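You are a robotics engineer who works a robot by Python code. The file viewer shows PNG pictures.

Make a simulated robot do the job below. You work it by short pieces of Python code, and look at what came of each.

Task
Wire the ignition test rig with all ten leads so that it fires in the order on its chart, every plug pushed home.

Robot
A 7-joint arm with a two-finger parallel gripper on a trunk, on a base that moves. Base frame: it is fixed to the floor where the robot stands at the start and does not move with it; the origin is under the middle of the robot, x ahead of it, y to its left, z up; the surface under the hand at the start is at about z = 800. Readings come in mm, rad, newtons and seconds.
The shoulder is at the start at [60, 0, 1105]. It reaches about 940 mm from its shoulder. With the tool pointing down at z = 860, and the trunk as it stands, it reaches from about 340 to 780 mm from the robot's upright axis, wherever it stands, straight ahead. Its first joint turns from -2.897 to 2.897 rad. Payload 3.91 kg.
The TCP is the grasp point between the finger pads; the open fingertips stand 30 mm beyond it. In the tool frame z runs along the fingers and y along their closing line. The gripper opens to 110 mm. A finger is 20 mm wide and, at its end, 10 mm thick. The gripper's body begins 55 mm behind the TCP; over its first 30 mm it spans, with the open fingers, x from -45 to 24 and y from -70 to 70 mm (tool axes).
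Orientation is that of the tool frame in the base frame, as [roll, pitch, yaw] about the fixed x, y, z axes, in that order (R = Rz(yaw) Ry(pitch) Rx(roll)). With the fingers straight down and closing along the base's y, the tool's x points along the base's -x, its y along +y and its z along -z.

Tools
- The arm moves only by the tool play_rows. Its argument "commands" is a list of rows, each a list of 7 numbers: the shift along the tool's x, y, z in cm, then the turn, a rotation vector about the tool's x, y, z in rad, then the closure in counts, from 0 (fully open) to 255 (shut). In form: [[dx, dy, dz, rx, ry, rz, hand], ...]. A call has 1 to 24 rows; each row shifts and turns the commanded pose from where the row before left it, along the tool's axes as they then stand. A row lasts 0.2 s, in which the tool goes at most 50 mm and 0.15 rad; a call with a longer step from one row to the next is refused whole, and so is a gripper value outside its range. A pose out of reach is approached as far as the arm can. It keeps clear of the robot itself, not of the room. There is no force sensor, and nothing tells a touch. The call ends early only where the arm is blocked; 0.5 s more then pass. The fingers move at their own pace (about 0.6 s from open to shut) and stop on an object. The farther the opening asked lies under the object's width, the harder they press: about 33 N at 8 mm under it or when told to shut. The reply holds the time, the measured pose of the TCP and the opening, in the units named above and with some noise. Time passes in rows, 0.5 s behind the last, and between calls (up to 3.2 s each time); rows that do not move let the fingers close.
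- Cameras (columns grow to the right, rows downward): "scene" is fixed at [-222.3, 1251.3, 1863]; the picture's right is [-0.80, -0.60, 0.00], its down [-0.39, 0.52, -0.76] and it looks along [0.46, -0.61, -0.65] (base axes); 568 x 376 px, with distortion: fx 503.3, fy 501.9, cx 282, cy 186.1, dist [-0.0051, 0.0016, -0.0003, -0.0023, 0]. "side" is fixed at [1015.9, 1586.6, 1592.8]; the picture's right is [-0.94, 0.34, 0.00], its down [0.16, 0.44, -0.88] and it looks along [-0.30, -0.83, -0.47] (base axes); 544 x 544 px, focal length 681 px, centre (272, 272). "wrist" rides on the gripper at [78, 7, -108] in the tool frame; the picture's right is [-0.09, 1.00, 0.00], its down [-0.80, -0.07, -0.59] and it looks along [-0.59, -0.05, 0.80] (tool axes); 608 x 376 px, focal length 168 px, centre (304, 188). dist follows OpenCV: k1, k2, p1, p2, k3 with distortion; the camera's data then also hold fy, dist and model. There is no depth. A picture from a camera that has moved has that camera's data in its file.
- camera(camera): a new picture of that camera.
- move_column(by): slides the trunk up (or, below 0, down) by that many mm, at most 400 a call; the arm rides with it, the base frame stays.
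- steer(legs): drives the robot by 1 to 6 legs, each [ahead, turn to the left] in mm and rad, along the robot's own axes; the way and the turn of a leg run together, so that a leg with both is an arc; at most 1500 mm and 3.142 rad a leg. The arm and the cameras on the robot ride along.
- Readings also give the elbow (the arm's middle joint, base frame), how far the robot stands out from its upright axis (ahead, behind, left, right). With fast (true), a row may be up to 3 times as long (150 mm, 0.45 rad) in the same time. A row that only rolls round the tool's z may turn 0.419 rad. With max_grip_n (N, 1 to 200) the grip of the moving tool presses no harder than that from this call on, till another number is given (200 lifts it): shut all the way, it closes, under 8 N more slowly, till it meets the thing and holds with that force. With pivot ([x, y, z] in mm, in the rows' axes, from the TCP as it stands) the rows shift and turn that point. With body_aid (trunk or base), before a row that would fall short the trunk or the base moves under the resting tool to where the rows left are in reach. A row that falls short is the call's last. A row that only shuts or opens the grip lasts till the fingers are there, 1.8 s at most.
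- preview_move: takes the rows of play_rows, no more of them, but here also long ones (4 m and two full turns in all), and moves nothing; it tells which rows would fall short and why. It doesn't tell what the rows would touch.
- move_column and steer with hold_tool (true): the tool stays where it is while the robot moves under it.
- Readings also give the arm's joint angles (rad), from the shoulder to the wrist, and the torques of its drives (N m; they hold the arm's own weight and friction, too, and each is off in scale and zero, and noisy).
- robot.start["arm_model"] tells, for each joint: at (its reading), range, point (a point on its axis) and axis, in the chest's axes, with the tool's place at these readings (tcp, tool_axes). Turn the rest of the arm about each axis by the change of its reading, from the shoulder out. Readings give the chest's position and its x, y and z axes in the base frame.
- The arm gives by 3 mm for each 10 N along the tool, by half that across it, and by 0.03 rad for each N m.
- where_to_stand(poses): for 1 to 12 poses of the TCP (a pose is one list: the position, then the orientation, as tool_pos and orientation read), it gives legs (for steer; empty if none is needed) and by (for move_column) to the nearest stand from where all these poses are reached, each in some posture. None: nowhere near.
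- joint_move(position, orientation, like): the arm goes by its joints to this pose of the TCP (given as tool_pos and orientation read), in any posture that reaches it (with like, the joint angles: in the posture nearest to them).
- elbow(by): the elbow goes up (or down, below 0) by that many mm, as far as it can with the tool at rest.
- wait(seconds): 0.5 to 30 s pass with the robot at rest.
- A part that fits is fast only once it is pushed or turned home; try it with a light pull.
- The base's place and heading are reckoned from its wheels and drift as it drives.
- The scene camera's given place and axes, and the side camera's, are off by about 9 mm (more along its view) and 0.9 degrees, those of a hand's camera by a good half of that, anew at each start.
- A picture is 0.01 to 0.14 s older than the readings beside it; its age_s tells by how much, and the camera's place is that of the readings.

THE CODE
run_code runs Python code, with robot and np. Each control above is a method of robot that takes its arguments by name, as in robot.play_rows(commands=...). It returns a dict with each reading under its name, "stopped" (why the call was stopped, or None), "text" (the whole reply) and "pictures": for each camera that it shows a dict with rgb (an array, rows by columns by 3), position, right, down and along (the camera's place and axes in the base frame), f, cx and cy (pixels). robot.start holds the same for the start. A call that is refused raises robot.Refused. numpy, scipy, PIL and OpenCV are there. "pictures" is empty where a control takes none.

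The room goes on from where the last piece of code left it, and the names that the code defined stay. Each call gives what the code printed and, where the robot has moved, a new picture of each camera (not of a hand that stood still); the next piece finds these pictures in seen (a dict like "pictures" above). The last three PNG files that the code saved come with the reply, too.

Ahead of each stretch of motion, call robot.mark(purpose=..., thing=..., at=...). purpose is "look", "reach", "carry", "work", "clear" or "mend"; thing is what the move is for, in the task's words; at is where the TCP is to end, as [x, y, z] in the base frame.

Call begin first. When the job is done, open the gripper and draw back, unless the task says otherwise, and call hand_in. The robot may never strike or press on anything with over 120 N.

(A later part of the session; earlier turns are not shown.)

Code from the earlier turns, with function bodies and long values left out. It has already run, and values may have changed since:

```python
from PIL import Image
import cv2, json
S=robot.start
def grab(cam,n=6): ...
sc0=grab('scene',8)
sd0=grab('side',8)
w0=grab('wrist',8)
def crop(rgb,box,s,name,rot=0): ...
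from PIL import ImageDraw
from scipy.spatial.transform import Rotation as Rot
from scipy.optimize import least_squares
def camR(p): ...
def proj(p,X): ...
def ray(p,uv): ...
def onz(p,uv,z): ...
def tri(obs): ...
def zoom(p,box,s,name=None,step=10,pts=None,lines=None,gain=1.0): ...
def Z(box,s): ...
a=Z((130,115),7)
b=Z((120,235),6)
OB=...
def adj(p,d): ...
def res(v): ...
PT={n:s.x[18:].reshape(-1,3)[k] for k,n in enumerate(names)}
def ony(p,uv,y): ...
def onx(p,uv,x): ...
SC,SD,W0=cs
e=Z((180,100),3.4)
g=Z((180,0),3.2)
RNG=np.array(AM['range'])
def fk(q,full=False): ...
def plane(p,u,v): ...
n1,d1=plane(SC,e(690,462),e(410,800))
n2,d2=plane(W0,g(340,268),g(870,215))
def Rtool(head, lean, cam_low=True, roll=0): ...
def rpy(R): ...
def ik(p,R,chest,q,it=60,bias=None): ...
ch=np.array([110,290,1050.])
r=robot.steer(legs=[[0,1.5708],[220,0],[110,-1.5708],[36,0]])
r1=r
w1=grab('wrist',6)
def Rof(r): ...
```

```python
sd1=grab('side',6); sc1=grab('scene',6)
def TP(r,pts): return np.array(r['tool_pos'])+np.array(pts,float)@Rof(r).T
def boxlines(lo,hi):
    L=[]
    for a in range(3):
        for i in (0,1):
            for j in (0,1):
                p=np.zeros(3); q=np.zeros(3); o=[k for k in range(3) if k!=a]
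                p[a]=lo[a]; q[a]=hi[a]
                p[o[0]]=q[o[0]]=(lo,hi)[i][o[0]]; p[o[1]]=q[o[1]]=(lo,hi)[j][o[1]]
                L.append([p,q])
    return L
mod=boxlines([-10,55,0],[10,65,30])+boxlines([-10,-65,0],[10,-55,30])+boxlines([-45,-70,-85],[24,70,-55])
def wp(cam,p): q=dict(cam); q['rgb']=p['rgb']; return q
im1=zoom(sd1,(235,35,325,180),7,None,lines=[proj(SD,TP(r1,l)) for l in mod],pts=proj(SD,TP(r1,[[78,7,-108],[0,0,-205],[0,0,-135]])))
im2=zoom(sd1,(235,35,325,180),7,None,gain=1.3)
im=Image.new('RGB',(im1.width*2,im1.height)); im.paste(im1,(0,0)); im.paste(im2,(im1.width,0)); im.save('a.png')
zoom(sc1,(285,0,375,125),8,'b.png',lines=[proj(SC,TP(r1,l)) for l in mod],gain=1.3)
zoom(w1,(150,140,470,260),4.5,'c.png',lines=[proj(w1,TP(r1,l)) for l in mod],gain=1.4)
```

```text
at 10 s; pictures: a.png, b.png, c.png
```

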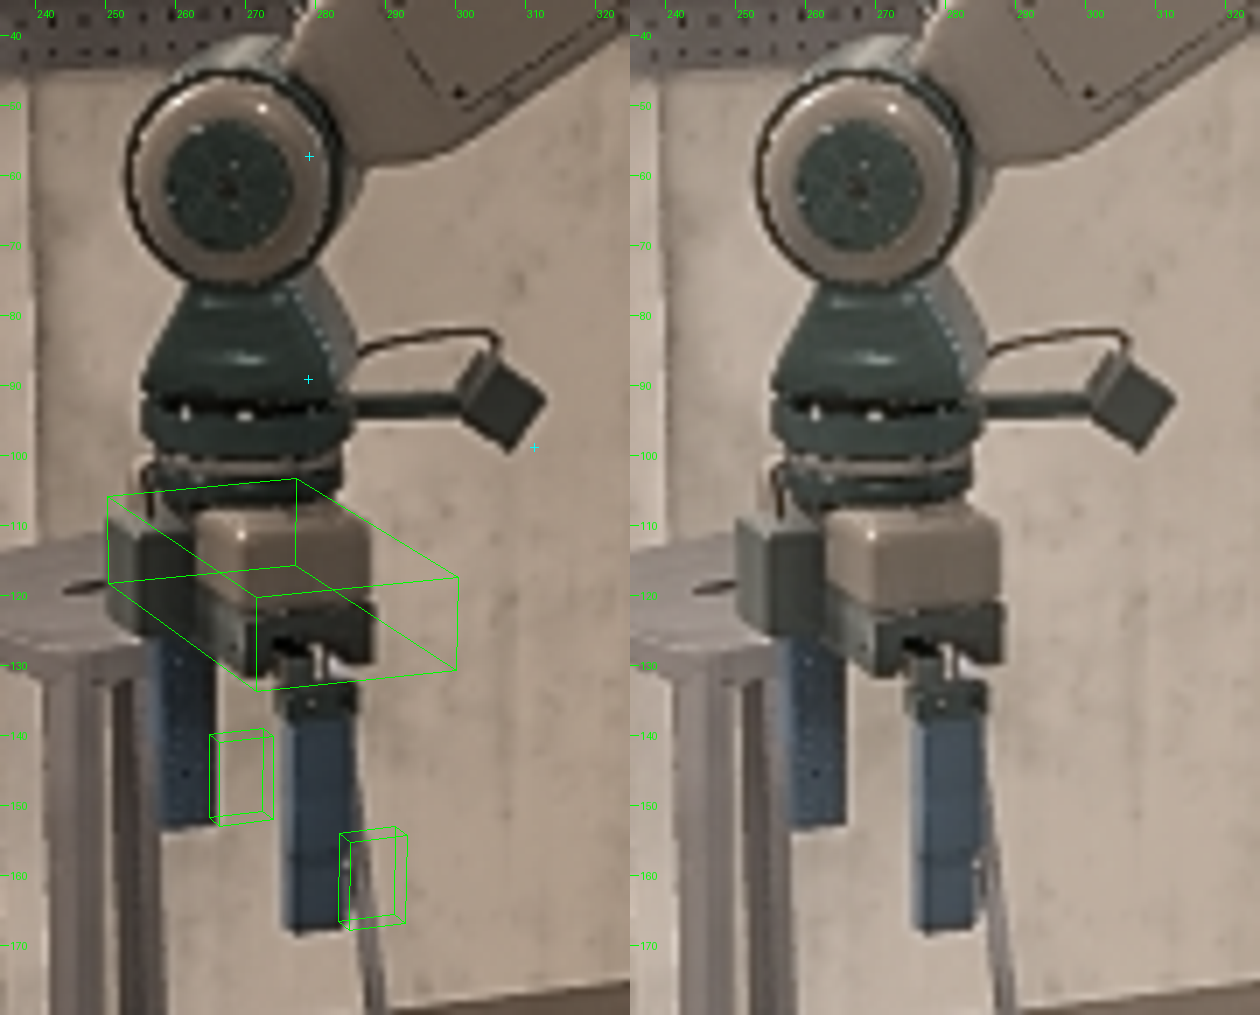

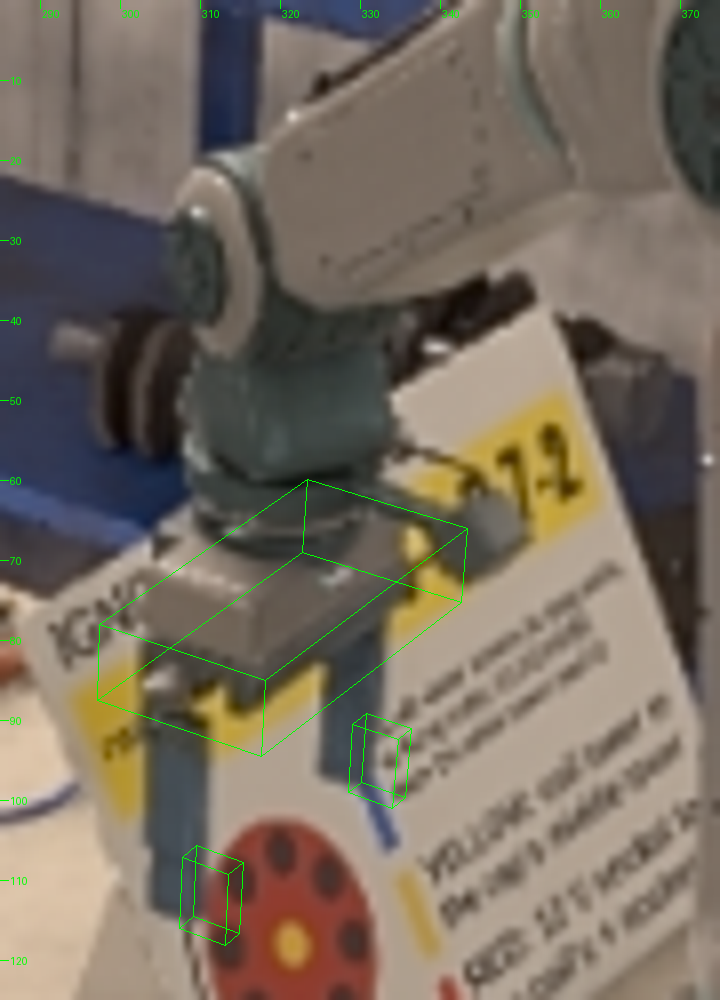

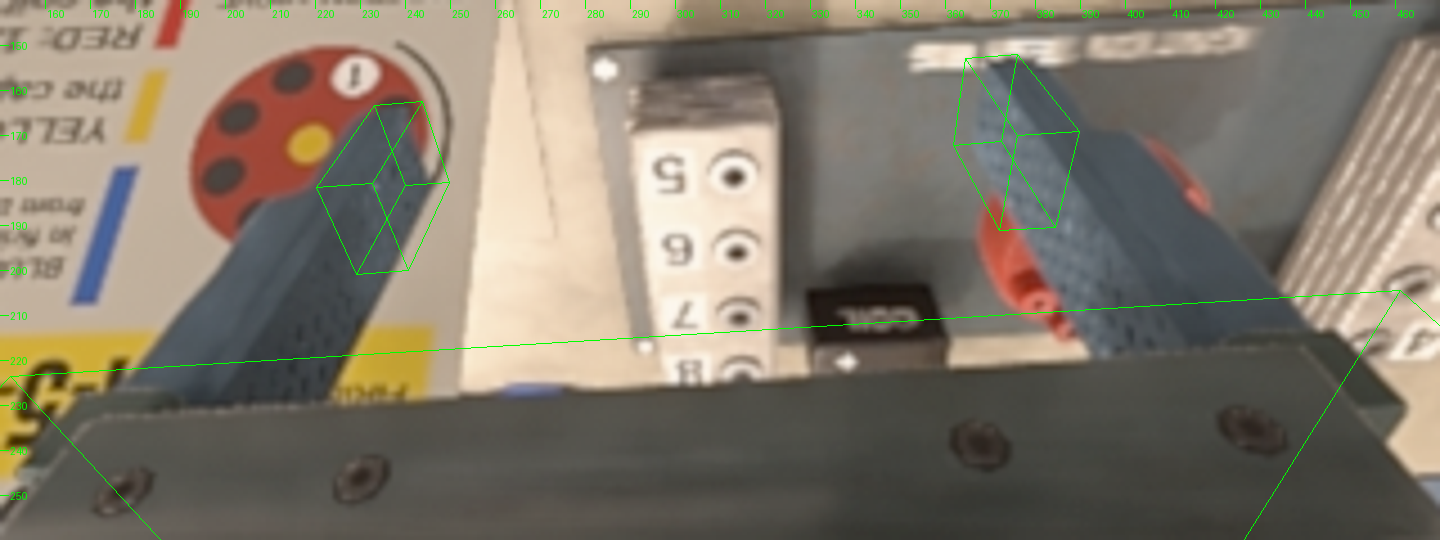

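```python
PICS={'sc':sc0,'sd':sd0,'w0':w0,'w1':w1}
OBS=[]  # (pic, name, uv, sigma)
for n in OB:
    for k,o in zip(('sc','sd','w0'),OB[n]):
        if o is not None: OBS.append((k,n,np.array(o),0.4))
h=Z((270,110),5.5); h2=Z((50,10),2.8)
for n,o in {'W5':h(237,381),'W6':h(241,473),'W7':h(244,552),'W1':h(1194,329),'W2':h(1128,429),'W3':h(1070,514),'b1':h(1279,177),'b3':h(80,249),'b4':h(128,588),'Aot':h(629,107),'Aor':h(804,96)}.items(): OBS.append(('w1',n,o,0.3))
for n,o in {'Y2r':h2(107,139),'Y1r':h2(594,96),'Y1t':h2(676,87),'Ckt':h2(581,184),'Ckr':h2(653,179),'Bkt':h2(864,84),'Bkr':h2(949,77),'Eot':h2(94,264),'Eor':h2(187,259),'Ekr':h2(694,221),'Ekt':h2(765,216),'Dkt':h2(360,296),'Dkr':h2(421,293),'Dor':h2(921,258),'Dot':h2(1016,250),'Cor':h2(1237,132),'Cot':h2(1354,121),'R1r':h2(1148,262)}.items(): OBS.append(('w1',n,o,0.6))
OBS+= [('sc','b3',a(1169,271),.4),('sd','b4',b(85,216),.4)]
zoom(w1,(345,140,405,200),9,'a.png',gain=1.6,step=5)
zoom(w1,(205,150,265,210),9,'b.png',gain=1.6,step=5)
im=Image.new('RGB',(1080,540)); im.paste(Image.open('b.png'),(0,0)); im.paste(Image.open('a.png'),(540,0)); im.save('a.png')
im=Image.new('RGB',(1080,540)); im.paste(zoom(w0,(205,150,265,210),9,gain=1.6,step=5),(0,0)); im.paste(zoom(w0,(345,140,405,200),9,gain=1.6,step=5),(540,0)); im.save('b.png')
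im=Image.new('RGB',(1100,640)); im.paste(zoom(sd0,(250,70,305,134),10,gain=1.3,lines=[proj(SD,TP(S,l)) for l in mod]),(0,0)); im.paste(zoom(sc0,(375,30,430,94),10,gain=1.3,lines=[proj(SC,TP(S,l)) for l in mod]),(550,0)); im.save('c.png')
```

```text
at 10 s; pictures: a.png, b.png, c.png
```

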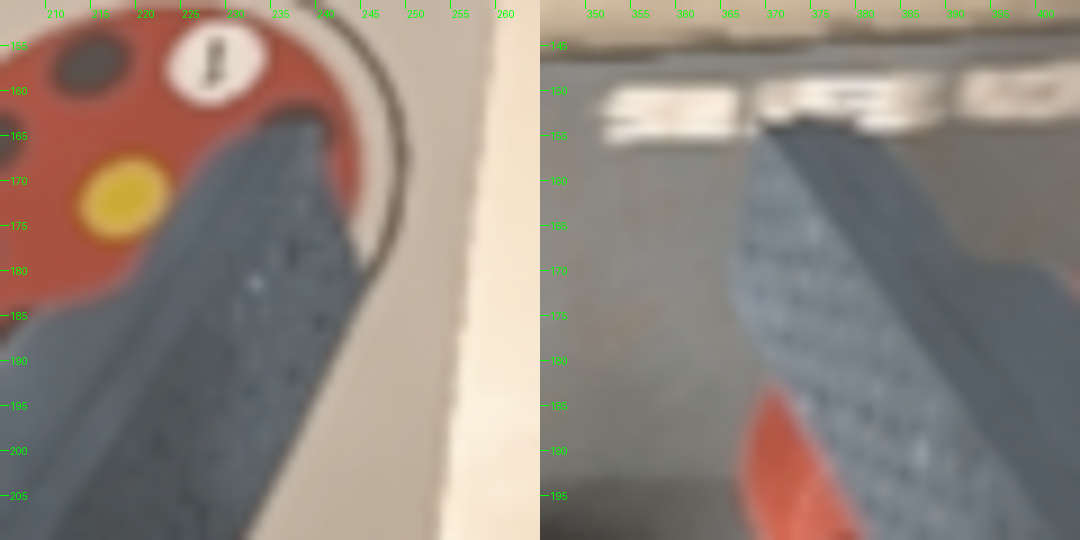

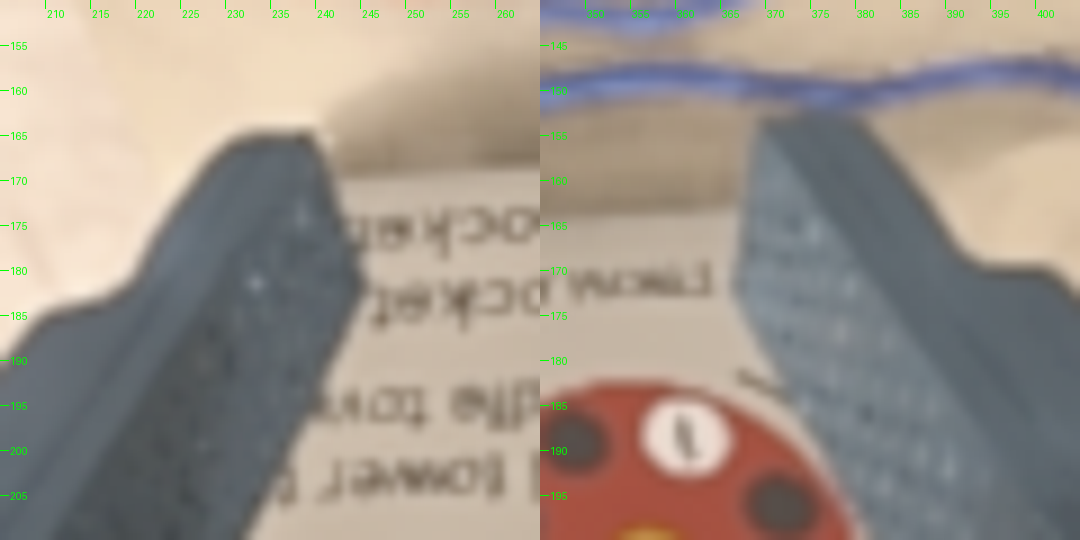

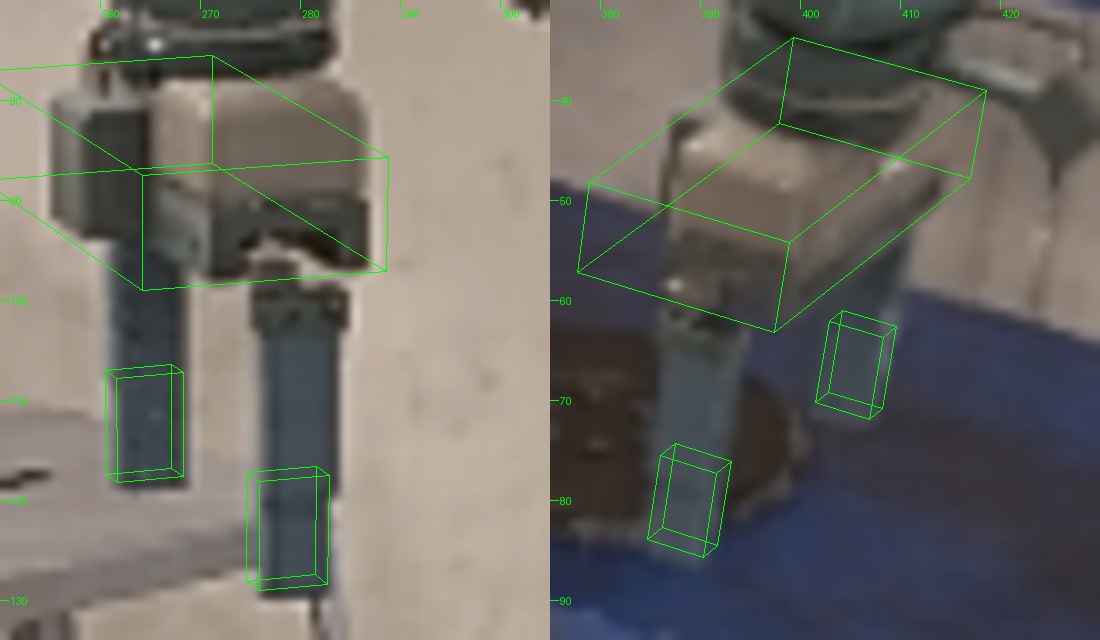

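```python
RM=np.mean([camR(w0)@Rof(S),camR(w1)@Rof(r1)],0); u_,s_,vt_=np.linalg.svd(RM); RM=u_@vt_   # camera rows in tool axes
PM=np.array([78.,7.2,-108.3])
def tool_from_cam(w):
    R=camR(w).T@RM; return w['position']-R@PM,R
TOOLCAM={'position':PM,'right':RM[0],'down':RM[1],'along':RM[2],'f':168.1,'cx':304.,'cy':188.}
FING=[([10,-55,30],(240.1,164.4)),([-10,-55,30],(245.6,181.4)),([10,55,30],(369.4,153.2)),([-10,55,30],(366.4,172.5))]
TOBS=[('sd','w1',[0,65,30],(280.3,168.3),.7),('sd','w1',[0,-55,30],(263.3,153.4),.7),('sc','w1',[0,65,30],(306.3,114.4),.7),('sc','w1',[0,-55,30],(327.5,97.2),.7),
      ('sd','w0',[0,65,30],(279.7,129.9),.7),('sd','w0',[0,-55,30],(265.2,118.7),.7)]
def mountfix(w,d):   # d: position and rotation error, in tool axes
    p,R=tool_from_cam(w); return adj(w,np.r_[R@d[:3],R@d[3:]])
def se2(p,d):
    q=dict(p); Rz=Rot.from_rotvec([0,0,d[2]]).as_matrix(); c0=np.array([700,330,0.])
    q['position']=Rz@(p['position']-c0)+c0+[d[0],d[1],0]
    q['right'],q['down'],q['along']=camR(p)@Rz.T; return q
def rigpts(g):
    x,y,yaw,cx_,cy_,rad,ph,zt,zc,wp_,wy,zw=g
    Rz=Rot.from_rotvec([0,0,yaw]).as_matrix(); o=np.array([x,y,0]); D={}
    for i in range(8):
        t=ph-i*np.pi/4; D['T%d'%i]=o+Rz@[cx_+rad*np.cos(t),cy_+rad*np.sin(t),zt]
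    D['TC']=o+Rz@[cx_,cy_,zc]
    for i in range(8): D['W%d'%(i+1)]=o+Rz@[(i%4-1.5)*wp_,wy*(1 if i<4 else -1),zw]
    return D
CAL={'sc':np.zeros(6),'sd':np.zeros(6),'m':np.zeros(6),'o':np.array([-17.,0,0]),'g':np.array([696,330,0,-25,0,41.7,np.radians(157.5),911,918.5,52,198.5,875.])}
FRAME={'w0':'o'}; SE={}
for n in ('b3','b4'): PT[n]=tri([({'sc':SC,'sd':SD,'w1':w1}[k],o) for k,m,o,_ in OBS if m==n])[0]
def BA(verbose=True):
    global SC,SD
    rn=list(rigpts(CAL['g'])); free=sorted({o[1] for o in OBS}-set(rn)); wk=[k for k in PICS if k[0]=='w']
    for n in free:
        if n not in PT: PT[n]=tri([(CAM[k],o) for k,m,o,_ in OBS if m==n])[0]
    sk=list(SE)
    v0=np.r_[CAL['sc'],CAL['sd'],CAL['m'],CAL['o'],CAL['g'],np.zeros(6*len(wk)),np.ravel([PT[n] for n in free]),np.ravel([SE[k] for k in sk])]
    by={k:[o for o in OBS if o[0]==k] for k in PICS}
    UV={k:np.array([o[2] for o in by[k]]) for k in PICS}; SG={k:np.array([o[3] for o in by[k]])[:,None] for k in PICS}
    def unpack(v):
        C={'sc':se2(adj(sc0,v[0:6]),v[18:21]),'sd':se2(adj(sd0,v[6:12]),v[18:21])}; N={}
        j=33+6*len(wk)+3*len(free); F={'o':v[18:21]}; F.update({k:v[j+3*i:j+3*i+3] for i,k in enumerate(sk)})
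        for i,k in enumerate(wk):
            w=mountfix(PICS[k],v[33+6*i:39+6*i])
            if k in FRAME: w=se2(w,F[FRAME[k]])
            N[k]=w; C[k]=mountfix(w,v[12:18])
        D=rigpts(v[21:33]); X=v[33+6*len(wk):j].reshape(-1,3); D.update(zip(free,X)); return C,N,D,F
    def res(v):
        C,N,D,F=unpack(v); r=[v[0:3]/7,v[3:6]/.011,v[6:9]/7,v[9:12]/.011,v[12:15]/4,v[15:18]/.006,v[18:20]/30,[v[20]/.05]]
        r.append((v[33:33+6*len(wk)].reshape(-1,6)/[.4,.4,.4,.002,.002,.002]).ravel())
        for k in sk: r.append(F[k]/[30,30,.05])
        for k in PICS:
            if by[k]: r.append(((proj(C[k],[D[o[1]] for o in by[k]])-UV[k])/SG[k]).ravel())
        tc=adj(TOOLCAM,v[12:18]); r.append(((proj(tc,[f_[0] for f_ in FING])-[f_[1] for f_ in FING])/0.5).ravel())
        for k,wn,x,uv,sg in TOBS:
            p,R=tool_from_cam(N[wn]); r.append((proj(C[k],p+R@x)[0]-uv)/sg)
        lp=[n for n in free if len(n)==3 and n[0] in 'ABCDEFGHYR']
        z=np.array([D[n][2]-{'k':7.5,'o':9.5}.get(n[1],7.5 if n[0]=='Y' else 6) for n in lp]); r.append((z-z.mean())/1.2); r.append([(z.mean()-800)/5])
        return np.concatenate(r)
    s=least_squares(res,v0,loss='soft_l1',f_scale=1.5,x_scale='jac',max_nfev=25); v=s.x
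    CAL.update(sc=v[0:6],sd=v[6:12],m=v[12:18],o=v[18:21],g=v[21:33])
    C,N,D,F=unpack(v); PT.update(D); CAM.update(C); SC,SD=C['sc'],C['sd']
    for k in sk: SE[k]=F[k]
    if verbose:
        sd_=np.sqrt(np.diag(np.linalg.pinv(s.jac.T@s.jac)))
        print('cost',round(s.cost,1),'n',len(s.fun)); dg=np.array([1,1,1,57.3,57.3,57.3])
        print('sc',v[0:6]*dg,'sd',v[6:12]*dg,'\nmount',v[12:18]*dg,'+-',sd_[12:18]*dg,'odo',v[18:21]*[1,1,57.3],{k:SE[k]*[1,1,57.3] for k in sk})
        print('rig',v[21:33],'+-',sd_[21:33], 'yaw',np.degrees(v[23]),'phase',np.degrees(v[27]))
        for k in wk[-4:]: print(k,v[33+6*wk.index(k):39+6*wk.index(k)]*dg)
        for k in PICS:
            if by[k]:
                e_=proj(C[k],[D[o[1]] for o in by[k]])-UV[k]; bad=[(by[k][i][1],e_[i].round(1)) for i in range(len(e_)) if np.abs(e_[i]).max()>2.5*SG[k][i]]
                print(k,'rms',np.sqrt((e_**2).mean()).round(2),bad)
        print('table z',np.mean([D[n][2]-{'k':7.5,'o':9.5}.get(n[1],7.5 if n[0]=='Y' else 6) for n in free if len(n)==3 and n[0] in 'ABCDEFGHYR']))
CAM={}
import time; t_=time.time(); BA(); print(time.time()-t_)
for n in ['V','CP','CT','TC','W1','W8','R2t','R2r','R1r','b1','b2','b3','b4']: print(n,PT[n])
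```

```text
cost 60.4 n 439
sc [ 6.47 -5.26  5.23 -0.3  -0.14 -0.19] sd [-5.74  2.17 -0.88 -0.46  0.22  0.11] 
mount [-3.4  -0.41  8.79  0.08 -0.2   0.17] +- [0.55 0.46 0.59 0.1  0.15 0.17] odo [-19.87   7.52   0.09] {}
rig [694.97 335.03   0.   -24.92   0.71  41.75   2.75 912.99 920.48  51.85 198.53 876.85] +- [1.42 1.32 0.   0.35 0.46 0.28 0.01 1.04 1.16 0.25 0.63 1.13] yaw 0.284703623049902 phase 157.75661012395744
w0 [ 0.    0.01  0.13 -0.03 -0.06  0.02]
w1 [-0.   -0.   -0.11  0.05  0.05  0.  ]
sc rms 0.22 []
sd rms 0.18 []
w0 rms 0.22 []
w1 rms 0.35 [('Y1t', array([-1.6,  0.3]))]
table z 801.1893563979287
5.277205944061279
V [784.09 446.36 875.08]
CP [789.3  207.13 882.35]
CT [786.68 254.73 898.03]
TC [670.04 335.61 920.48]
W1 [616.2  533.16 876.85]
W8 [773.73 136.89 876.85]
R2t [437.58 834.87 806.66]
R2r [443.77 792.71 807.63]
R1r [486.43 462.28 807.08]
b1 [580.2  602.29 813.61]
b2 [807.52 604.27 814.21]
b3 [582.26  66.42 814.47]
b4 [810.1   66.01 812.31]
at 10 s; pictures: none, as the robot has not moved
```

```python
from scipy.spatial.transform import Slerp
from scipy.ndimage import gaussian_filter1d
ZT=801.2
ST={'r':r1}
ST['P'],ST['R']=tool_from_cam(w1); ST['g']=0
LOG=[]
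def cnt(w): return float(np.clip(255*(1-w/110),0,255))
def U(h): return np.array([np.cos(np.radians(h)),np.sin(np.radians(h)),0.])
UP=np.array([0,0,1.])
def sample(wps,v=42,w=0.13,blend=0.8,acc=2.0,start=None):
    """wps: list of (p,R,grip or None[,speed factor]); returns poses, one per row"""
    P=[ST['P'] if start is None else start[0]]; Rs=[ST['R'] if start is None else start[1]]; G=[ST['g']]; T=[0]
    for x in wps:
        p,R=np.array(x[0],float),(Rs[-1] if x[1] is None else x[1]); k=x[3] if len(x)>3 else 1
        T.append(T[-1]+max(np.linalg.norm(p-P[-1])/v,Rot.from_matrix(R@Rs[-1].T).magnitude()/w,1e-3)/k)
        P.append(p); Rs.append(R); G.append(G[-1] if len(x)<3 or x[2] is None else x[2])
    T=np.array(T); n=max(int(T[-1]*20),20); t=np.linspace(0,T[-1],n+1); t[-1]=T[-1]
    p=np.stack([np.interp(t,T,np.array(P)[:,i]) for i in range(3)],1); q=Slerp(T,Rot.from_matrix(Rs))(t).as_quat()
    for i in range(1,len(q)):
        if q[i]@q[i-1]<0: q[i]=-q[i]
    X=np.hstack([p,q])
    if len(wps)>1 and blend>0:
        m=n; Y=np.vstack([2*X[0]-X[m:0:-1],X,2*X[-1]-X[-2::-1][:m]]); X=gaussian_filter1d(Y,blend*n/T[-1],axis=0)[m:m+n+1]
    ta=min(acc,T[-1]); N=int(np.ceil(T[-1]+ta)); tt=np.linspace(0,N,N*20+1)
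    vel=np.minimum(1,np.minimum(tt,N-tt)/max(ta,.5)); s=np.r_[0,np.cumsum((vel[1:]+vel[:-1])/2)]; s=s/s[-1]*T[-1]; s=s[20::20]
    X=np.stack([np.interp(s,t,X[:,i]) for i in range(7)],1)
    out=[(x[:3],Rot.from_quat(x[3:]).as_matrix(),float(np.interp(si,T,G))) for x,si in zip(X,s)]
    out[-1]=(P[-1],Rs[-1],G[-1]); return out
def torows(poses):
    p,R=ST['P'],ST['R']; rows=[]
    for pp,RR,g_ in poses:
        rows.append([float(x) for x in np.r_[(pp-p)@R/10,Rot.from_matrix(R.T@RR).as_rotvec(),round(g_)]]); p,R=pp,RR
    return rows
def grid(lo,hi,st=8):
    ax=[np.linspace(l,h_,max(2,int((h_-l)/st)+2)) for l,h_ in zip(lo,hi)]
    G=np.stack(np.meshgrid(*ax),-1).reshape(-1,3); on=((G==np.array(lo))|(G==np.array(hi))).any(1); return G[on]
def cyl(r_,z0,z1): return np.array([[r_*np.cos(t),r_*np.sin(t),z] for z in np.arange(z0,z1+1,10) for t in np.linspace(0,6.283,20)[:-1]])
BODY=np.vstack([grid([-23,-66,-92],[24,66,-55]),grid([-45,-28,-92],[-23,28,-55]),cyl(37,-175,-95),cyl(48,-245,-175)])
CAMB=np.vstack([grid([66,-15,-132],[96,29,-97]),grid([35,0,-128],[66,14,-116])])
def fingers(g_):
    o=55*(1-g_/255); F=np.vstack([grid([-10,o,5],[10,o+10,30],5),grid([-10,o,-55],[10,o+18,5],6)]); return np.vstack([F,F*[1,-1,1]])
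def sbox(X,lo,hi):
    d=np.maximum(np.array(lo)-X,X-np.array(hi)); return np.linalg.norm(np.maximum(d,0),axis=1)+np.minimum(d.max(1),0)
def scyl(X,c,r_,z0,z1):
    d=np.stack([np.linalg.norm(X[:,:2]-c[:2],axis=1)-r_,np.maximum(z0-X[:,2],X[:,2]-z1)],1); return np.linalg.norm(np.maximum(d,0),axis=1)+np.minimum(d.max(1),0)
FILLED={}
def obst(X,skip=()):
    o=CAL['g'][:2]-[695,335]; Y=X-np.r_[o,0]
    D={'table':sbox(Y,[325,-420,700],[1700,872,ZT]),'tray':sbox(Y,[0,880,700],[1100,1400,845]),'plate':sbox(Y,[568,53,790],[823,617,814]),'blockL':sbox(Y,[588,508,790],[802,590,877]),'blockR':sbox(Y,[588,80,790],[802,162,877]),
       'coil':sbox(Y,[762,188,790],[813,274,874]),'box':sbox(Y,[760,413,790],[808,480,866]),'cap':scyl(X,PT['TC'],58,790,898)}
    cR=Rot.from_rotvec([0,np.arctan2(148,262),0]).as_matrix()
    D['chart']=np.minimum(sbox((Y-[512,0,801])@cR,[-3,-402,0],[4,24,303]),sbox(Y,[620,-402,790],[712,-45,980]))
    for n in ['T%d'%i for i in range(8)]+['TC','CT','CP','V']: D[n]=scyl(X,PT[n],9,860,PT[n][2])
    for n,(r_,h_) in FILLED.items(): D['plug'+n]=scyl(X,PT[n],r_,PT[n][2],PT[n][2]+h_)
    return {k:v.min() for k,v in D.items() if k not in skip}
def chest():
    r=ST['r']; return np.array(r['chest position']),np.array(r['chest axes']).T
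def check(poses,skip=(),arm=True,quiet=False):
    c_,cR=chest(); q=np.array(ST['r']['joint angles']); worst={}; Q=[]
    for i,(p,R,g_) in enumerate(poses):
        parts={'fing':fingers(min(g_,225))@R.T+p,'body':BODY@R.T+p,'cam':CAMB@R.T+p}
        off={}
        if arm:
            q,e1,e2=ik(cR.T@(p-c_),cR.T@R,np.zeros(3),q); Q.append(np.r_[q,e1,e2*100])
            J=fk(q,True)[2]@cR.T+c_; parts['arm']=np.vstack([np.linspace(J[1],J[3],12),np.linspace(J[3],J[5],12)]); off['arm']=52
        for k,X in parts.items():
            for n,d in obst(X,skip).items():
                d-=off.get(k,0)
                if d<worst.get((k,n),(1e9,))[0]: worst[(k,n)]=(round(float(d),1),i)
    w_=sorted(worst.items(),key=lambda x:x[1][0])[:6]
    if not quiet:
        print(len(poses),'rows; nearest',w_)
        if arm: Q=np.array(Q); print(' q end',Q[-1],'\n min',Q.min(0),'\n max',Q.max(0),' max step',np.abs(np.diff(np.vstack([ST['r']['joint angles'],Q[:,:7]]),axis=0)).max(0))
    return w_
def prev(poses):
    k=int(np.ceil(len(poses)/24)); ps=poses[::-1][::k][::-1]
    print(robot.preview_move(commands=torows(ps))['text'])
def run(poses,**kw):
    n=int(np.ceil(len(poses)/24)); m=int(np.ceil(len(poses)/n))
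    for i in range(0,len(poses),m):
        ch_=poses[i:i+m]; r=robot.play_rows(commands=torows(ch_),**kw)
        ST['P'],ST['R'],ST['g']=ch_[-1]; ST['r']=r; LOG.append((ST['P'].copy(),ST['R'].copy(),{k:v for k,v in r.items() if k!='pictures'}))
        ep=np.array(r['tool_pos'])-ST['P']; er=Rot.from_matrix(Rof(r)@ST['R'].T).as_rotvec()
        if r['stopped'] or np.linalg.norm(ep)>10:
            print('!!',r['stopped'],r['text']); return False
    print('t',r['t'],'cmd',ST['P'],'err',ep,(er*57.3),'w',r['width'],'q',r['joint angles'],'chest z',r['chest position'][2],'elbow',r['elbow']); return True
def look(n=4):
    w=grab('wrist',n); p,R=tool_from_cam(w); print(' cam-derived err',p-ST['P'],Rot.from_matrix(R@ST['R'].T).as_rotvec()*57.3)
    return w
CT_=np.array([-5,0,25.])
def tcp_for(c_,R,ct=CT_): return np.array(c_)-R@ct
d=PT['R2t']-PT['R2r']; hd=np.degrees(np.arctan2(d[1],d[0])); print(hd)
Rg=Rtool(hd,45,False); cg=PT['R2r']+U(hd)*13; cg[2]=ZT+6
pg=tcp_for(cg,Rg); pre=pg-Rg[:,2]*25+UP*22
path=sample([(pre+[0,-60,70],Rg,cnt(40)),(pre,Rg,cnt(40))])
check(path); prev(path); print(pg,pre)
```

```text
98.35093945667177
19 rows; nearest [(('fing', 'table'), (38.6, 18)), (('body', 'table'), (74.0, 18)), (('fing', 'tray'), (74.1, 18)), (('body', 'blockL'), (127.1, 14)), (('fing', 'blockL'), (130.0, 11)), (('arm', 'blockL'), (134.1, 18))]
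 q end [-0.35  0.93  0.52  1.96  1.87  0.28  0.23  0.    0.  ] 
 min [-0.35  0.05 -0.15  1.96  0.01  0.28 -0.49  0.    0.  ] 
 max [0.36 0.93 0.56 2.29 1.87 0.99 0.69 0.05 0.02]  max step [0.06 0.1  0.07 0.07 0.19 0.09 0.16]
every row is in reach
[443.94 791.58 828.41] [446.51 774.09 868.09]
at 10 s; pictures: scene, wrist, side
```

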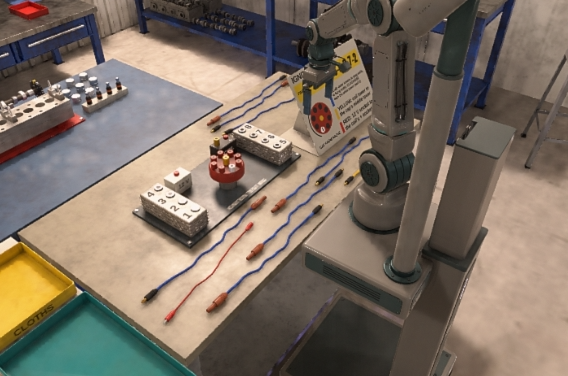

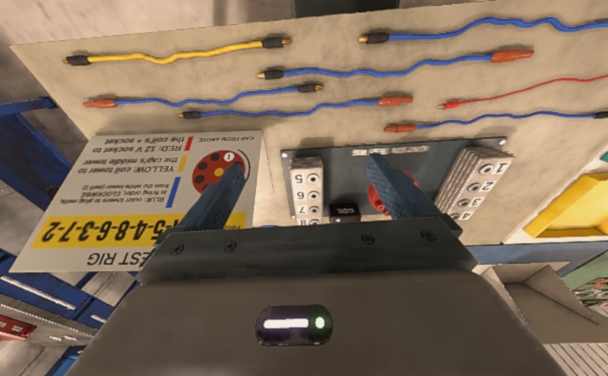

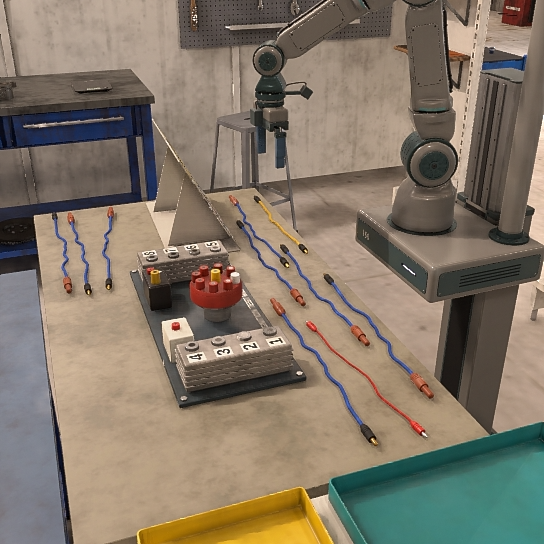

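```python
c_,cR=chest(); SH=c_+cR@[60,0,0]; print(SH)
def search(cp,ph,w,heads,leans,rolls,zs=(1105,1060),cams=(False,)):
    out=[]
    for hd in heads:
      for ln in leans:
        for ro in rolls:
          for cl in cams:
            R=Rtool(hd,ln,cl,ro); F=fingers(cnt(w))@R.T
            # lowest finger corner 1 mm over the table; contact under the middle of the finger end
            p=np.array([cp[0],cp[1],0])-R@[0,0,26]*[1,1,0]; p[2]=ZT+1-F[:,2].min()
            wr=p-R[:,2]*205
            cl_=min(min(obst(BODY@R.T+p).values()),min(obst(CAMB@R.T+p).values()))
            out.append((hd,ln,ro,cl,round(cl_,1),[round(np.linalg.norm(wr-[SH[0],SH[1],z])) for z in zs],wr.round()))
    return out
for nm,t_,r_,off in (('F','Fkt','Fkr',19),('G','Gkt','Gkr',19),('H','Hot','Hor',24)):
    d=PT[t_]-PT[r_]; ph=np.degrees(np.arctan2(d[1],d[0])); cp=PT[r_]+U(ph)*off; print(nm,cp,ph)
    o=search(cp,ph,36,range(-90,-44,5),range(15,61,5),(0,8))
    o=[x for x in o if x[4]>12 and x[5][1]<724]
    o.sort(key=lambda x:(x[0]+x[2]*1.0))
    for x in o[:8]: print('  ',x)
```

```text
[ 147.28  299.02 1105.09]
F [877.03  96.99 808.28] 82.19266514832253
G [928.26 108.66 808.53] 89.87825860757559
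   (-75, 45, 8, False, np.float64(17.5), [729, 722], array([864., 261., 978.]))
   (-75, 50, 8, False, np.float64(17.1), [730, 722], array([863., 274., 963.]))
   (-75, 55, 8, False, np.float64(17.2), [731, 723], array([861., 287., 948.]))
   (-65, 45, 0, False, np.float64(22.2), [725, 718], array([859., 257., 975.]))
   (-65, 50, 0, False, np.float64(16.3), [721, 714], array([853., 269., 961.]))
   (-70, 30, 8, False, np.float64(30.5), [727, 723], array([ 863.,  208., 1013.]))
   (-70, 35, 8, False, np.float64(27.0), [722, 717], array([ 858.,  224., 1002.]))
   (-70, 40, 8, False, np.float64(22.4), [719, 713], array([854., 240., 991.]))
H [971.44  66.78 810.99] 90.24113235853733
   (-50, 55, 0, False, np.float64(21.1), [726, 717], array([850., 212., 945.]))
   (-55, 50, 8, False, np.float64(28.6), [727, 719], array([853., 200., 963.]))
   (-55, 55, 8, False, np.float64(20.9), [723, 715], array([848., 211., 948.]))
   (-45, 45, 0, False, np.float64(36.4), [730, 723], array([856., 182., 975.]))
   (-45, 50, 0, False, np.float64(28.8), [722, 714], array([846., 192., 961.]))
   (-45, 55, 0, False, np.float64(21.1), [715, 707], array([838., 201., 945.]))
   (-50, 45, 8, False, np.float64(36.0), [724, 717], array([849., 177., 978.]))
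   (-50, 50, 8, False, np.float64(28.6), [717, 710], array([842., 189., 963.]))
at 10 s; pictures: none, as the robot has not moved
```

```python
d=PT['Fkt']-PT['Fkr']; cp=PT['Fkr']+U(82)*19
o=search(cp,82,30,range(-100,-50,5),range(0,41,5),(0,6,10,14),cams=(False,True))
o=[x for x in o if x[4]>6 and x[5][1]<726]
o.sort(key=lambda x:(x[0]*.5+x[2]*1.0-min(x[4],15)*.5))
for x in o[:25]: print('  ',x)
```

```text
(-55, 0, 14, False, np.float64(6.9), [726, 723], array([ 831.,   65., 1036.]))
   (-55, 0, 14, True, np.float64(6.1), [726, 723], array([ 831.,   65., 1036.]))
at 10 s; pictures: none, as the robot has not moved
```

```python
for nm,u,v in [('R far,+y',a(720,117),b(137,186)),('R far,-y',a(808,55),b(105,106)),('R near,-y',a(1131,190),b(597,31)),('R near +y',a(1045,254),b(648,105)),
   ('L near +y',a(417,751),b(1026,656)),('L far +y',a(74,557),b(398,792)),('L far -y',a(194,478),b(340,662)),('L near -y',a(530,660),b(945,548)),
   ('coil far +y',a(558,217),b(172,316)),('box far +y',a(238,443),b(298,633)),('box far -y',a(350,366),b(251,522)),('box near -y',a(426,405),b(393,497)),('plate far +y',a(18,672),b(358,1020)),('plate near +y',a(420,915),b(1114,850))]:
    X,e_=tri([(SC,u),(SD,v)]); print(nm,X,e_)
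TC_=adj(TOOLCAM,CAL['m'])
k=Z((150,140),4.5)
for nm,uv in [('rail left',k(85,418)),('rail right',k(1300,345))]:
    print(nm,[onx(TC_,uv,x) for x in (20,22,24)])
print('thick step',[onx(TC_,uv,10) for uv in (k(1090,130),k(1140,130),k(1340,335))])
```

```text
R far,+y [799.8  158.11 869.23] [array([-0. ,  0.2]), array([-0.1, -0.3])]
R far,-y [800.05  88.34 871.37] [array([-0.,  0.]), array([-0., -0.])]
R near,-y [593.64  86.93 872.13] [array([ 0. , -0.1]), array([0.1, 0.1])]
R near +y [593.06 158.13 872.11] [array([-0. ,  0.5]), array([-0.3, -0.6])]
L near +y [591.19 583.2  870.68] [array([-0. ,  0.3]), array([-0.2, -0.3])]
L far +y [795.99 585.7  869.2 ] [array([-0.1,  0.5]), array([-0.5, -0.8])]
L far -y [797.11 515.31 869.74] [array([ 0. , -0.2]), array([0.2, 0.3])]
L near -y [593.4  514.66 870.35] [array([-0.,  0.]), array([-0., -0.])]
coil far +y [806.02 270.82 869.72] [array([ 0. , -0.2]), array([0.1, 0.3])]
box far +y [804.85 483.15 863.72] [array([-0. ,  0.1]), array([-0.1, -0.2])]
box far -y [805.76 412.25 864.22] [array([ 0., -0.]), array([0., 0.])]
box near -y [756.79 412.03 864.13] [array([-0.,  0.]), array([-0., -0.])]
plate far +y [818.17 612.48 808.71] [array([-0.1,  0.6]), array([-0.5, -0.8])]
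plate near +y [571.18 611.55 810.23] [array([-0.1,  0.4]), array([-0.3, -0.5])]
rail left [array([ 20.  , -58.14, -51.97]), array([ 22.  , -55.76, -53.71]), array([ 24.  , -53.39, -55.45])]
rail right [array([ 20.  ,  56.53, -51.78]), array([ 22.  ,  54.71, -53.53]), array([ 24.  ,  52.88, -55.28])]
thick step [array([10.  , 62.49,  2.61]), array([10.  , 69.53,  1.54]), array([ 10.  ,  70.41, -41.98])]
at 10 s; pictures: none, as the robot has not moved
```

```python
BODY=np.vstack([grid([-24,-57,-92],[24,57,-55]),grid([-45,-28,-92],[-24,28,-55]),cyl(37,-175,-95),cyl(48,-245,-175)])
def fingers(g_):
    o=55*(1-g_/255); F=np.vstack([grid([-10,o,3],[10,o+10,30],5),grid([-11,o,-55],[11,o+15.5,3],6)]); return np.vstack([F,F*[1,-1,1]])
def obst(X,skip=()):
    o=CAL['g'][:2]-[695,335]; Y=X-np.r_[o,0]
    D={'table':sbox(Y,[325,-420,700],[1700,872,ZT]),'tray':sbox(Y,[0,880,700],[1100,1400,845]),'plate':sbox(Y,[569,53,790],[822,615,813]),'blockL':sbox(Y,[590,512,790],[799,588,872]),'blockR':sbox(Y,[591,85,790],[802,160,872]),
       'coil':sbox(Y,[764,186,790],[809,273,872]),'box':sbox(Y,[755,411,790],[807,484,865]),'cap':scyl(X,PT['TC'],58,790,898)}
    cR=Rot.from_rotvec([0,np.arctan2(148,262),0]).as_matrix()
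    D['chart']=np.minimum(sbox((Y-[512,0,801])@cR,[-3,-402,0],[4,24,303]),sbox(Y,[620,-402,790],[712,-45,980]))
    for n in ['T%d'%i for i in range(8)]+['TC','CT','CP','V']: D[n]=scyl(X,PT[n],9,860,PT[n][2])
    for n in ['W%d'%i for i in range(1,9)]: D[n]=scyl(X,PT[n],15,860,PT[n][2])
    for n,(r_,h_) in FILLED.items(): D['plug'+n]=scyl(X,PT[n],r_,PT[n][2],PT[n][2]+h_)
    return {k:v.min() for k,v in D.items() if k not in skip}
o=search(cp+[3,0,0],82,30,range(-90,-59,5),range(10,36,5),(0,4,8),cams=(False,))
o=[x for x in o if x[4]>6 and x[5][1]<728]
o.sort(key=lambda x:(x[0]*.5+x[2]*1.0-min(x[4],15)*.5))
for x in o[:25]: print('  ',x)
```

```text
(-85, 35, 0, False, np.float64(15.4), [732, 727], array([ 869.,  229., 1000.]))
   (-90, 25, 4, False, np.float64(16.7), [731, 727], array([ 865.,  195., 1021.]))
   (-90, 30, 4, False, np.float64(16.8), [730, 726], array([ 866.,  212., 1012.]))
   (-90, 35, 4, False, np.float64(15.7), [730, 725], array([ 867.,  229., 1002.]))
   (-80, 25, 0, False, np.float64(12.3), [729, 725], array([ 863.,  193., 1019.]))
   (-80, 30, 0, False, np.float64(11.2), [724, 720], array([ 860.,  211., 1011.]))
   (-85, 15, 4, False, np.float64(14.1), [730, 727], array([ 859.,  155., 1033.]))
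   (-80, 35, 0, False, np.float64(9.8), [721, 716], array([ 857.,  227., 1000.]))
   (-85, 20, 4, False, np.float64(12.7), [726, 722], array([ 858.,  174., 1028.]))
   (-85, 25, 4, False, np.float64(12.2), [723, 719], array([ 857.,  193., 1021.]))
   (-85, 30, 4, False, np.float64(11.4), [720, 716], array([ 856.,  211., 1012.]))
   (-85, 35, 4, False, np.float64(11.4), [719, 714], array([ 855.,  228., 1002.]))
   (-90, 10, 8, False, np.float64(12.8), [723, 720], array([ 848.,  137., 1037.]))
   (-75, 20, 0, False, np.float64(11.4), [728, 724], array([ 860.,  173., 1026.]))
   (-90, 30, 8, False, np.float64(12.3), [716, 712], array([ 852.,  212., 1012.]))
   (-90, 15, 8, False, np.float64(12.2), [720, 717], array([ 849.,  157., 1033.]))
   (-90, 20, 8, False, np.float64(12.2), [717, 714], array([ 850.,  176., 1028.]))
   (-90, 25, 8, False, np.float64(12.2), [716, 712], array([ 851.,  195., 1021.]))
   (-90, 35, 8, False, np.float64(12.2), [717, 712], array([ 854.,  229., 1002.]))
   (-75, 25, 0, False, np.float64(8.7), [721, 717], array([ 855.,  191., 1019.]))
   (-80, 15, 4, False, np.float64(11.4), [726, 723], array([ 854.,  153., 1033.]))
   (-75, 30, 0, False, np.float64(7.0), [715, 710], array([ 850.,  209., 1011.]))
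   (-80, 20, 4, False, np.float64(9.2), [720, 716], array([ 851.,  172., 1028.]))
   (-80, 25, 4, False, np.float64(8.1), [715, 711], array([ 849.,  191., 1021.]))
   (-75, 10, 4, False, np.float64(12.3), [730, 727], array([ 854.,  132., 1037.]))
at 10 s; pictures: none, as the robot has not moved
```

```python
def pinch_pose(cp,R,w,gap=1.0):
    F=fingers(cnt(w))@R.T; p=np.array([cp[0],cp[1],0])-R@[0,0,26]*[1,1,0]; p[2]=ZT+gap-F[:,2].min(); return p
RF=Rtool(-84,30,False,3); pF=pinch_pose(cp+[1,0,0],RF,30); pre=pF+[-3,6,32]
path=sample([(pre+[-50,25,85],RF,cnt(34)),(pre,RF,cnt(34))],v=40,w=.12)
check(path); prev(path+[(pF,RF,cnt(34))]); print(pF)
```

```text
19 rows; nearest [(('fing', 'blockR'), (25.4, 16)), (('body', 'blockR'), (28.0, 18)), (('fing', 'W8'), (29.9, 15)), (('fing', 'table'), (32.9, 18)), (('fing', 'plate'), (33.5, 18)), (('body', 'coil'), (33.7, 18))]
 q end [ 0.16  1.33  0.05  0.69 -0.64  1.04 -1.48  0.01  0.  ] 
 min [ 0.14  0.07 -0.16  0.69 -0.65  0.93 -1.48  0.    0.  ] 
 max [ 0.36  1.33  0.05  2.11  0.    1.04 -0.55  0.05  0.01]  max step [0.02 0.12 0.02 0.15 0.05 0.03 0.08]
every row is in reach
[875.56 109.79 834.45]
at 10 s; pictures: scene, wrist, side
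```

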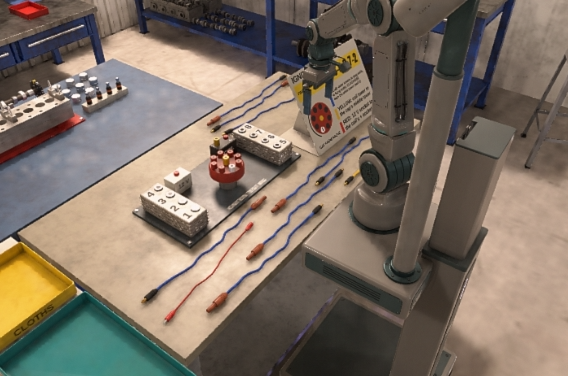

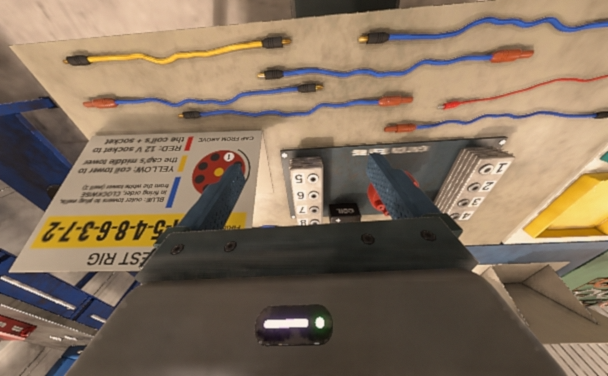

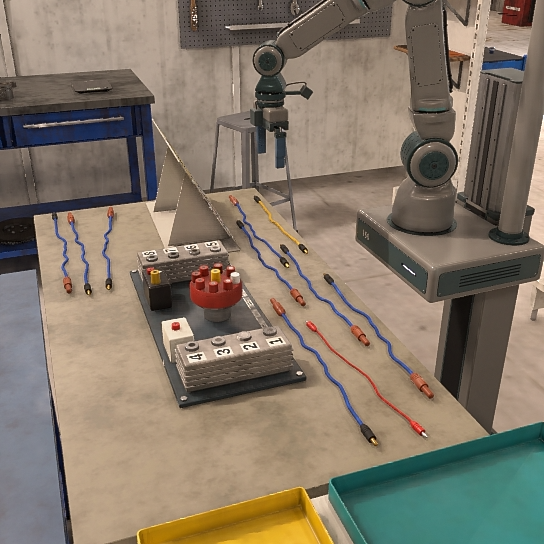

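```python
robot.mark(purpose="reach",thing="far blue lead's black plug",at=[round(x) for x in pF])
Rmid=Rtool(40,0); mid=np.array([730,270,1035.])
pa=sample([(mid,Rmid,cnt(34))],v=40,w=.12)
check(pa); run(pa); w2=look(6)
CAM['w2']=mountfix(w2,CAL['m'])
zoom(w2,(60,0,560,250),3,'a.png',step=20,pts=proj(CAM['w2'],[PT[n] for n in list(rigpts(CAL['g']))+['V','CP','CT','b1','b2','b3','b4']]))
```

```text
10 rows; nearest [(('fing', 'T5'), (93.0, 9)), (('fing', 'T4'), (93.5, 9)), (('fing', 'TC'), (99.7, 9)), (('fing', 'T6'), (101.0, 8)), (('fing', 'T3'), (103.4, 9)), (('fing', 'cap'), (107.1, 9))]
 q end [ 0.13  0.66  0.07  1.44 -0.05  1.05 -0.71  0.    0.  ] 
 min [ 0.13  0.07 -0.15  1.44 -0.05  0.94 -0.71  0.    0.  ] 
 max [ 0.36  0.66  0.07  2.11  0.02  1.05 -0.54  0.01  0.  ]  max step [0.04 0.08 0.04 0.11 0.02 0.03 0.03]
t 13.0 cmd [ 730.  270. 1035.] err [ 0.2  0.5 -0.1] [-0.22  0.12  0.03] w 34.4 q [0.124, 0.66, 0.072, 1.44, -0.054, 1.047, -0.709] chest z 1105.1 elbow [412.2, 274.6, 1382.3]
 cam-derived err [-0.38  0.83 -0.31] [-0.1   0.03  0.  ]
at 13 s; pictures: scene, wrist, side, a.png
```

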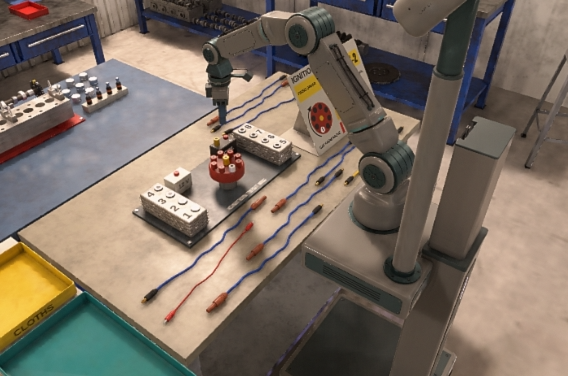

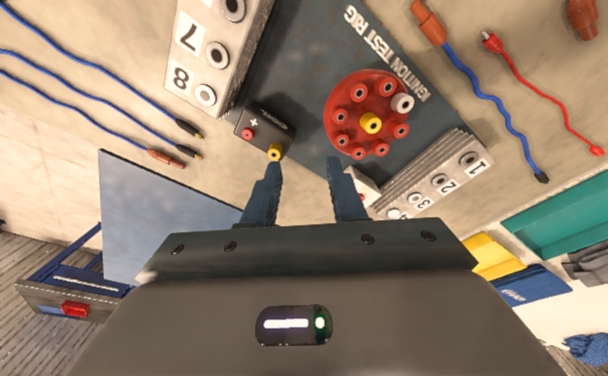

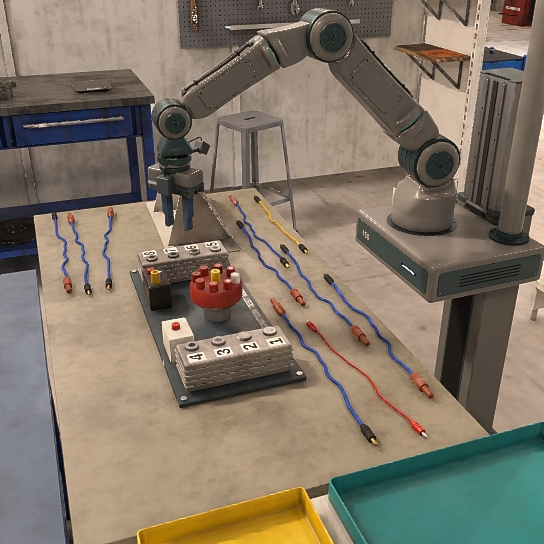

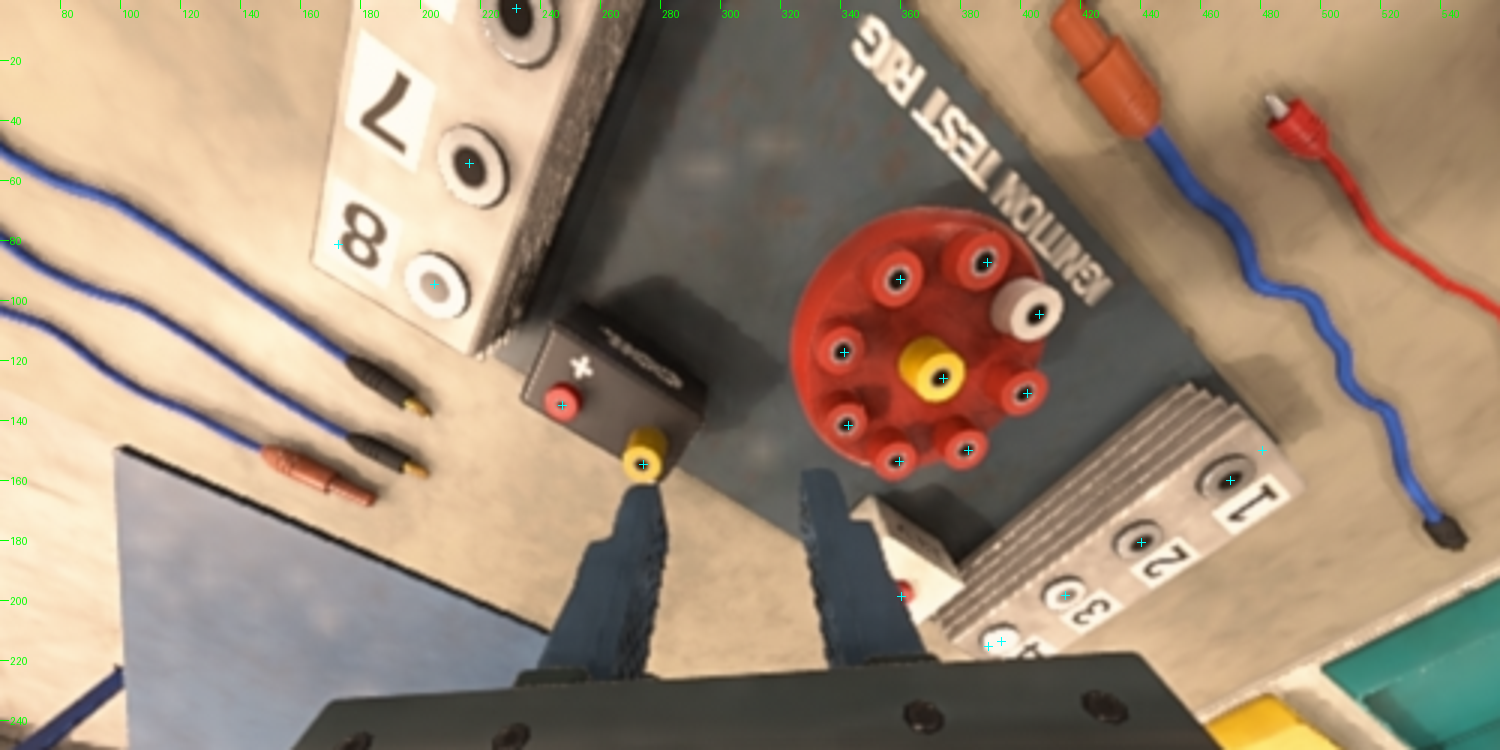

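```python
from scipy.ndimage import map_coordinates
from scipy.optimize import minimize
def samp(cam,X):
    uv=proj(cam,X.reshape(-1,3))-0.5; I=cam['rgb'].astype(float)
    return np.stack([map_coordinates(I[...,k],[uv[:,1],uv[:,0]],order=3,mode='nearest',prefilter=False) for k in range(3)],-1).reshape(X.shape[:-1]+(3,))
def rect(cam,o,ex,ey,hx,hy,res=.25):
    xs=np.arange(-hx,hx,res)+res/2; ys=np.arange(-hy,hy,res)+res/2
    X=np.array(o)+xs[None,:,None]*np.array(ex)+ys[:,None,None]*np.array(ey)
    uv=(proj(cam,X.reshape(-1,3))-0.5).astype(np.float32).reshape(len(ys),len(xs),2)
    return cv2.remap(cam['rgb'],uv[...,0],uv[...,1],cv2.INTER_CUBIC)
RS={'T':7.0,'W':11.,'C':6.5,'V':5.5}
def hole(cam,n,rm=None):
    rm=rm or (5.5 if n=='CP' else RS[n[0]]); rr=np.linspace(.5,rm,14); th=np.linspace(0,2*np.pi,32,endpoint=False)
    G=np.stack([rr[:,None]*np.cos(th),rr[:,None]*np.sin(th),0*rr[:,None]*th],-1)
    def cost(d):
        I=samp(cam,PT[n]+[d[0],d[1],0]+G); w=rr[:,None,None]
        m=I.mean(1,keepdims=True); return (w*(I-m)**2).sum()/((w*(I-(I*w).sum((0,1))/w.sum()/32)**2).sum()+1e-6)
    best=min([(cost([x,y]),x,y) for x in np.arange(-3,3.1,1) for y in np.arange(-3,3.1,1)])
    s=minimize(cost,best[1:],method='Nelder-Mead',options=dict(xatol=.03,fatol=1e-4,initial_simplex=np.array(best[1:])+[[0,0],[.5,0],[0,.5]]))
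    return s.x,s.fun
def holes(cam,ns,name='b.png',key=None,sg=.25,thr=.5):
    ims=[]; out={}
    for n in ns:
        d,c_=hole(cam,n); out[n]=(d,c_); I=Image.fromarray(rect(cam,PT[n],[0,-1,0],[-1,0,0],16,16,.16)); D=ImageDraw.Draw(I)
        X,Y=100-d[1]/.16,100-d[0]/.16; D.line([X-8,Y,X+8,Y],fill=(0,255,0)); D.line([X,Y-8,X,Y+8],fill=(0,255,0)); D.text((2,2),'%s %.1f %.1f c%.2f'%(n,d[0],d[1],c_),fill=(0,255,255)); ims.append(I)
        if key and c_<thr: OBS.append((key,n,proj(cam,PT[n]+[d[0],d[1],0])[0],sg))
    W=min(6,len(ims)); im=Image.new('RGB',(200*W,200*((len(ims)+5)//6)))
    for i,I in enumerate(ims): im.paste(I,(200*(i%6),200*(i//6)))
    im.save(name); return out
PICS['w2']=w2
holes(CAM['w2'],['T%d'%i for i in range(8)]+['TC','CT','CP','W1','W2','W3','W6','W7','W8'],key='w2')
zoom(w2,(130,100,220,180),10,'a.png',step=5); zoom(w2,(400,0,540,70),9,'c.png',step=5)
```

```text
at 13 s; pictures: b.png, a.png, c.png
```

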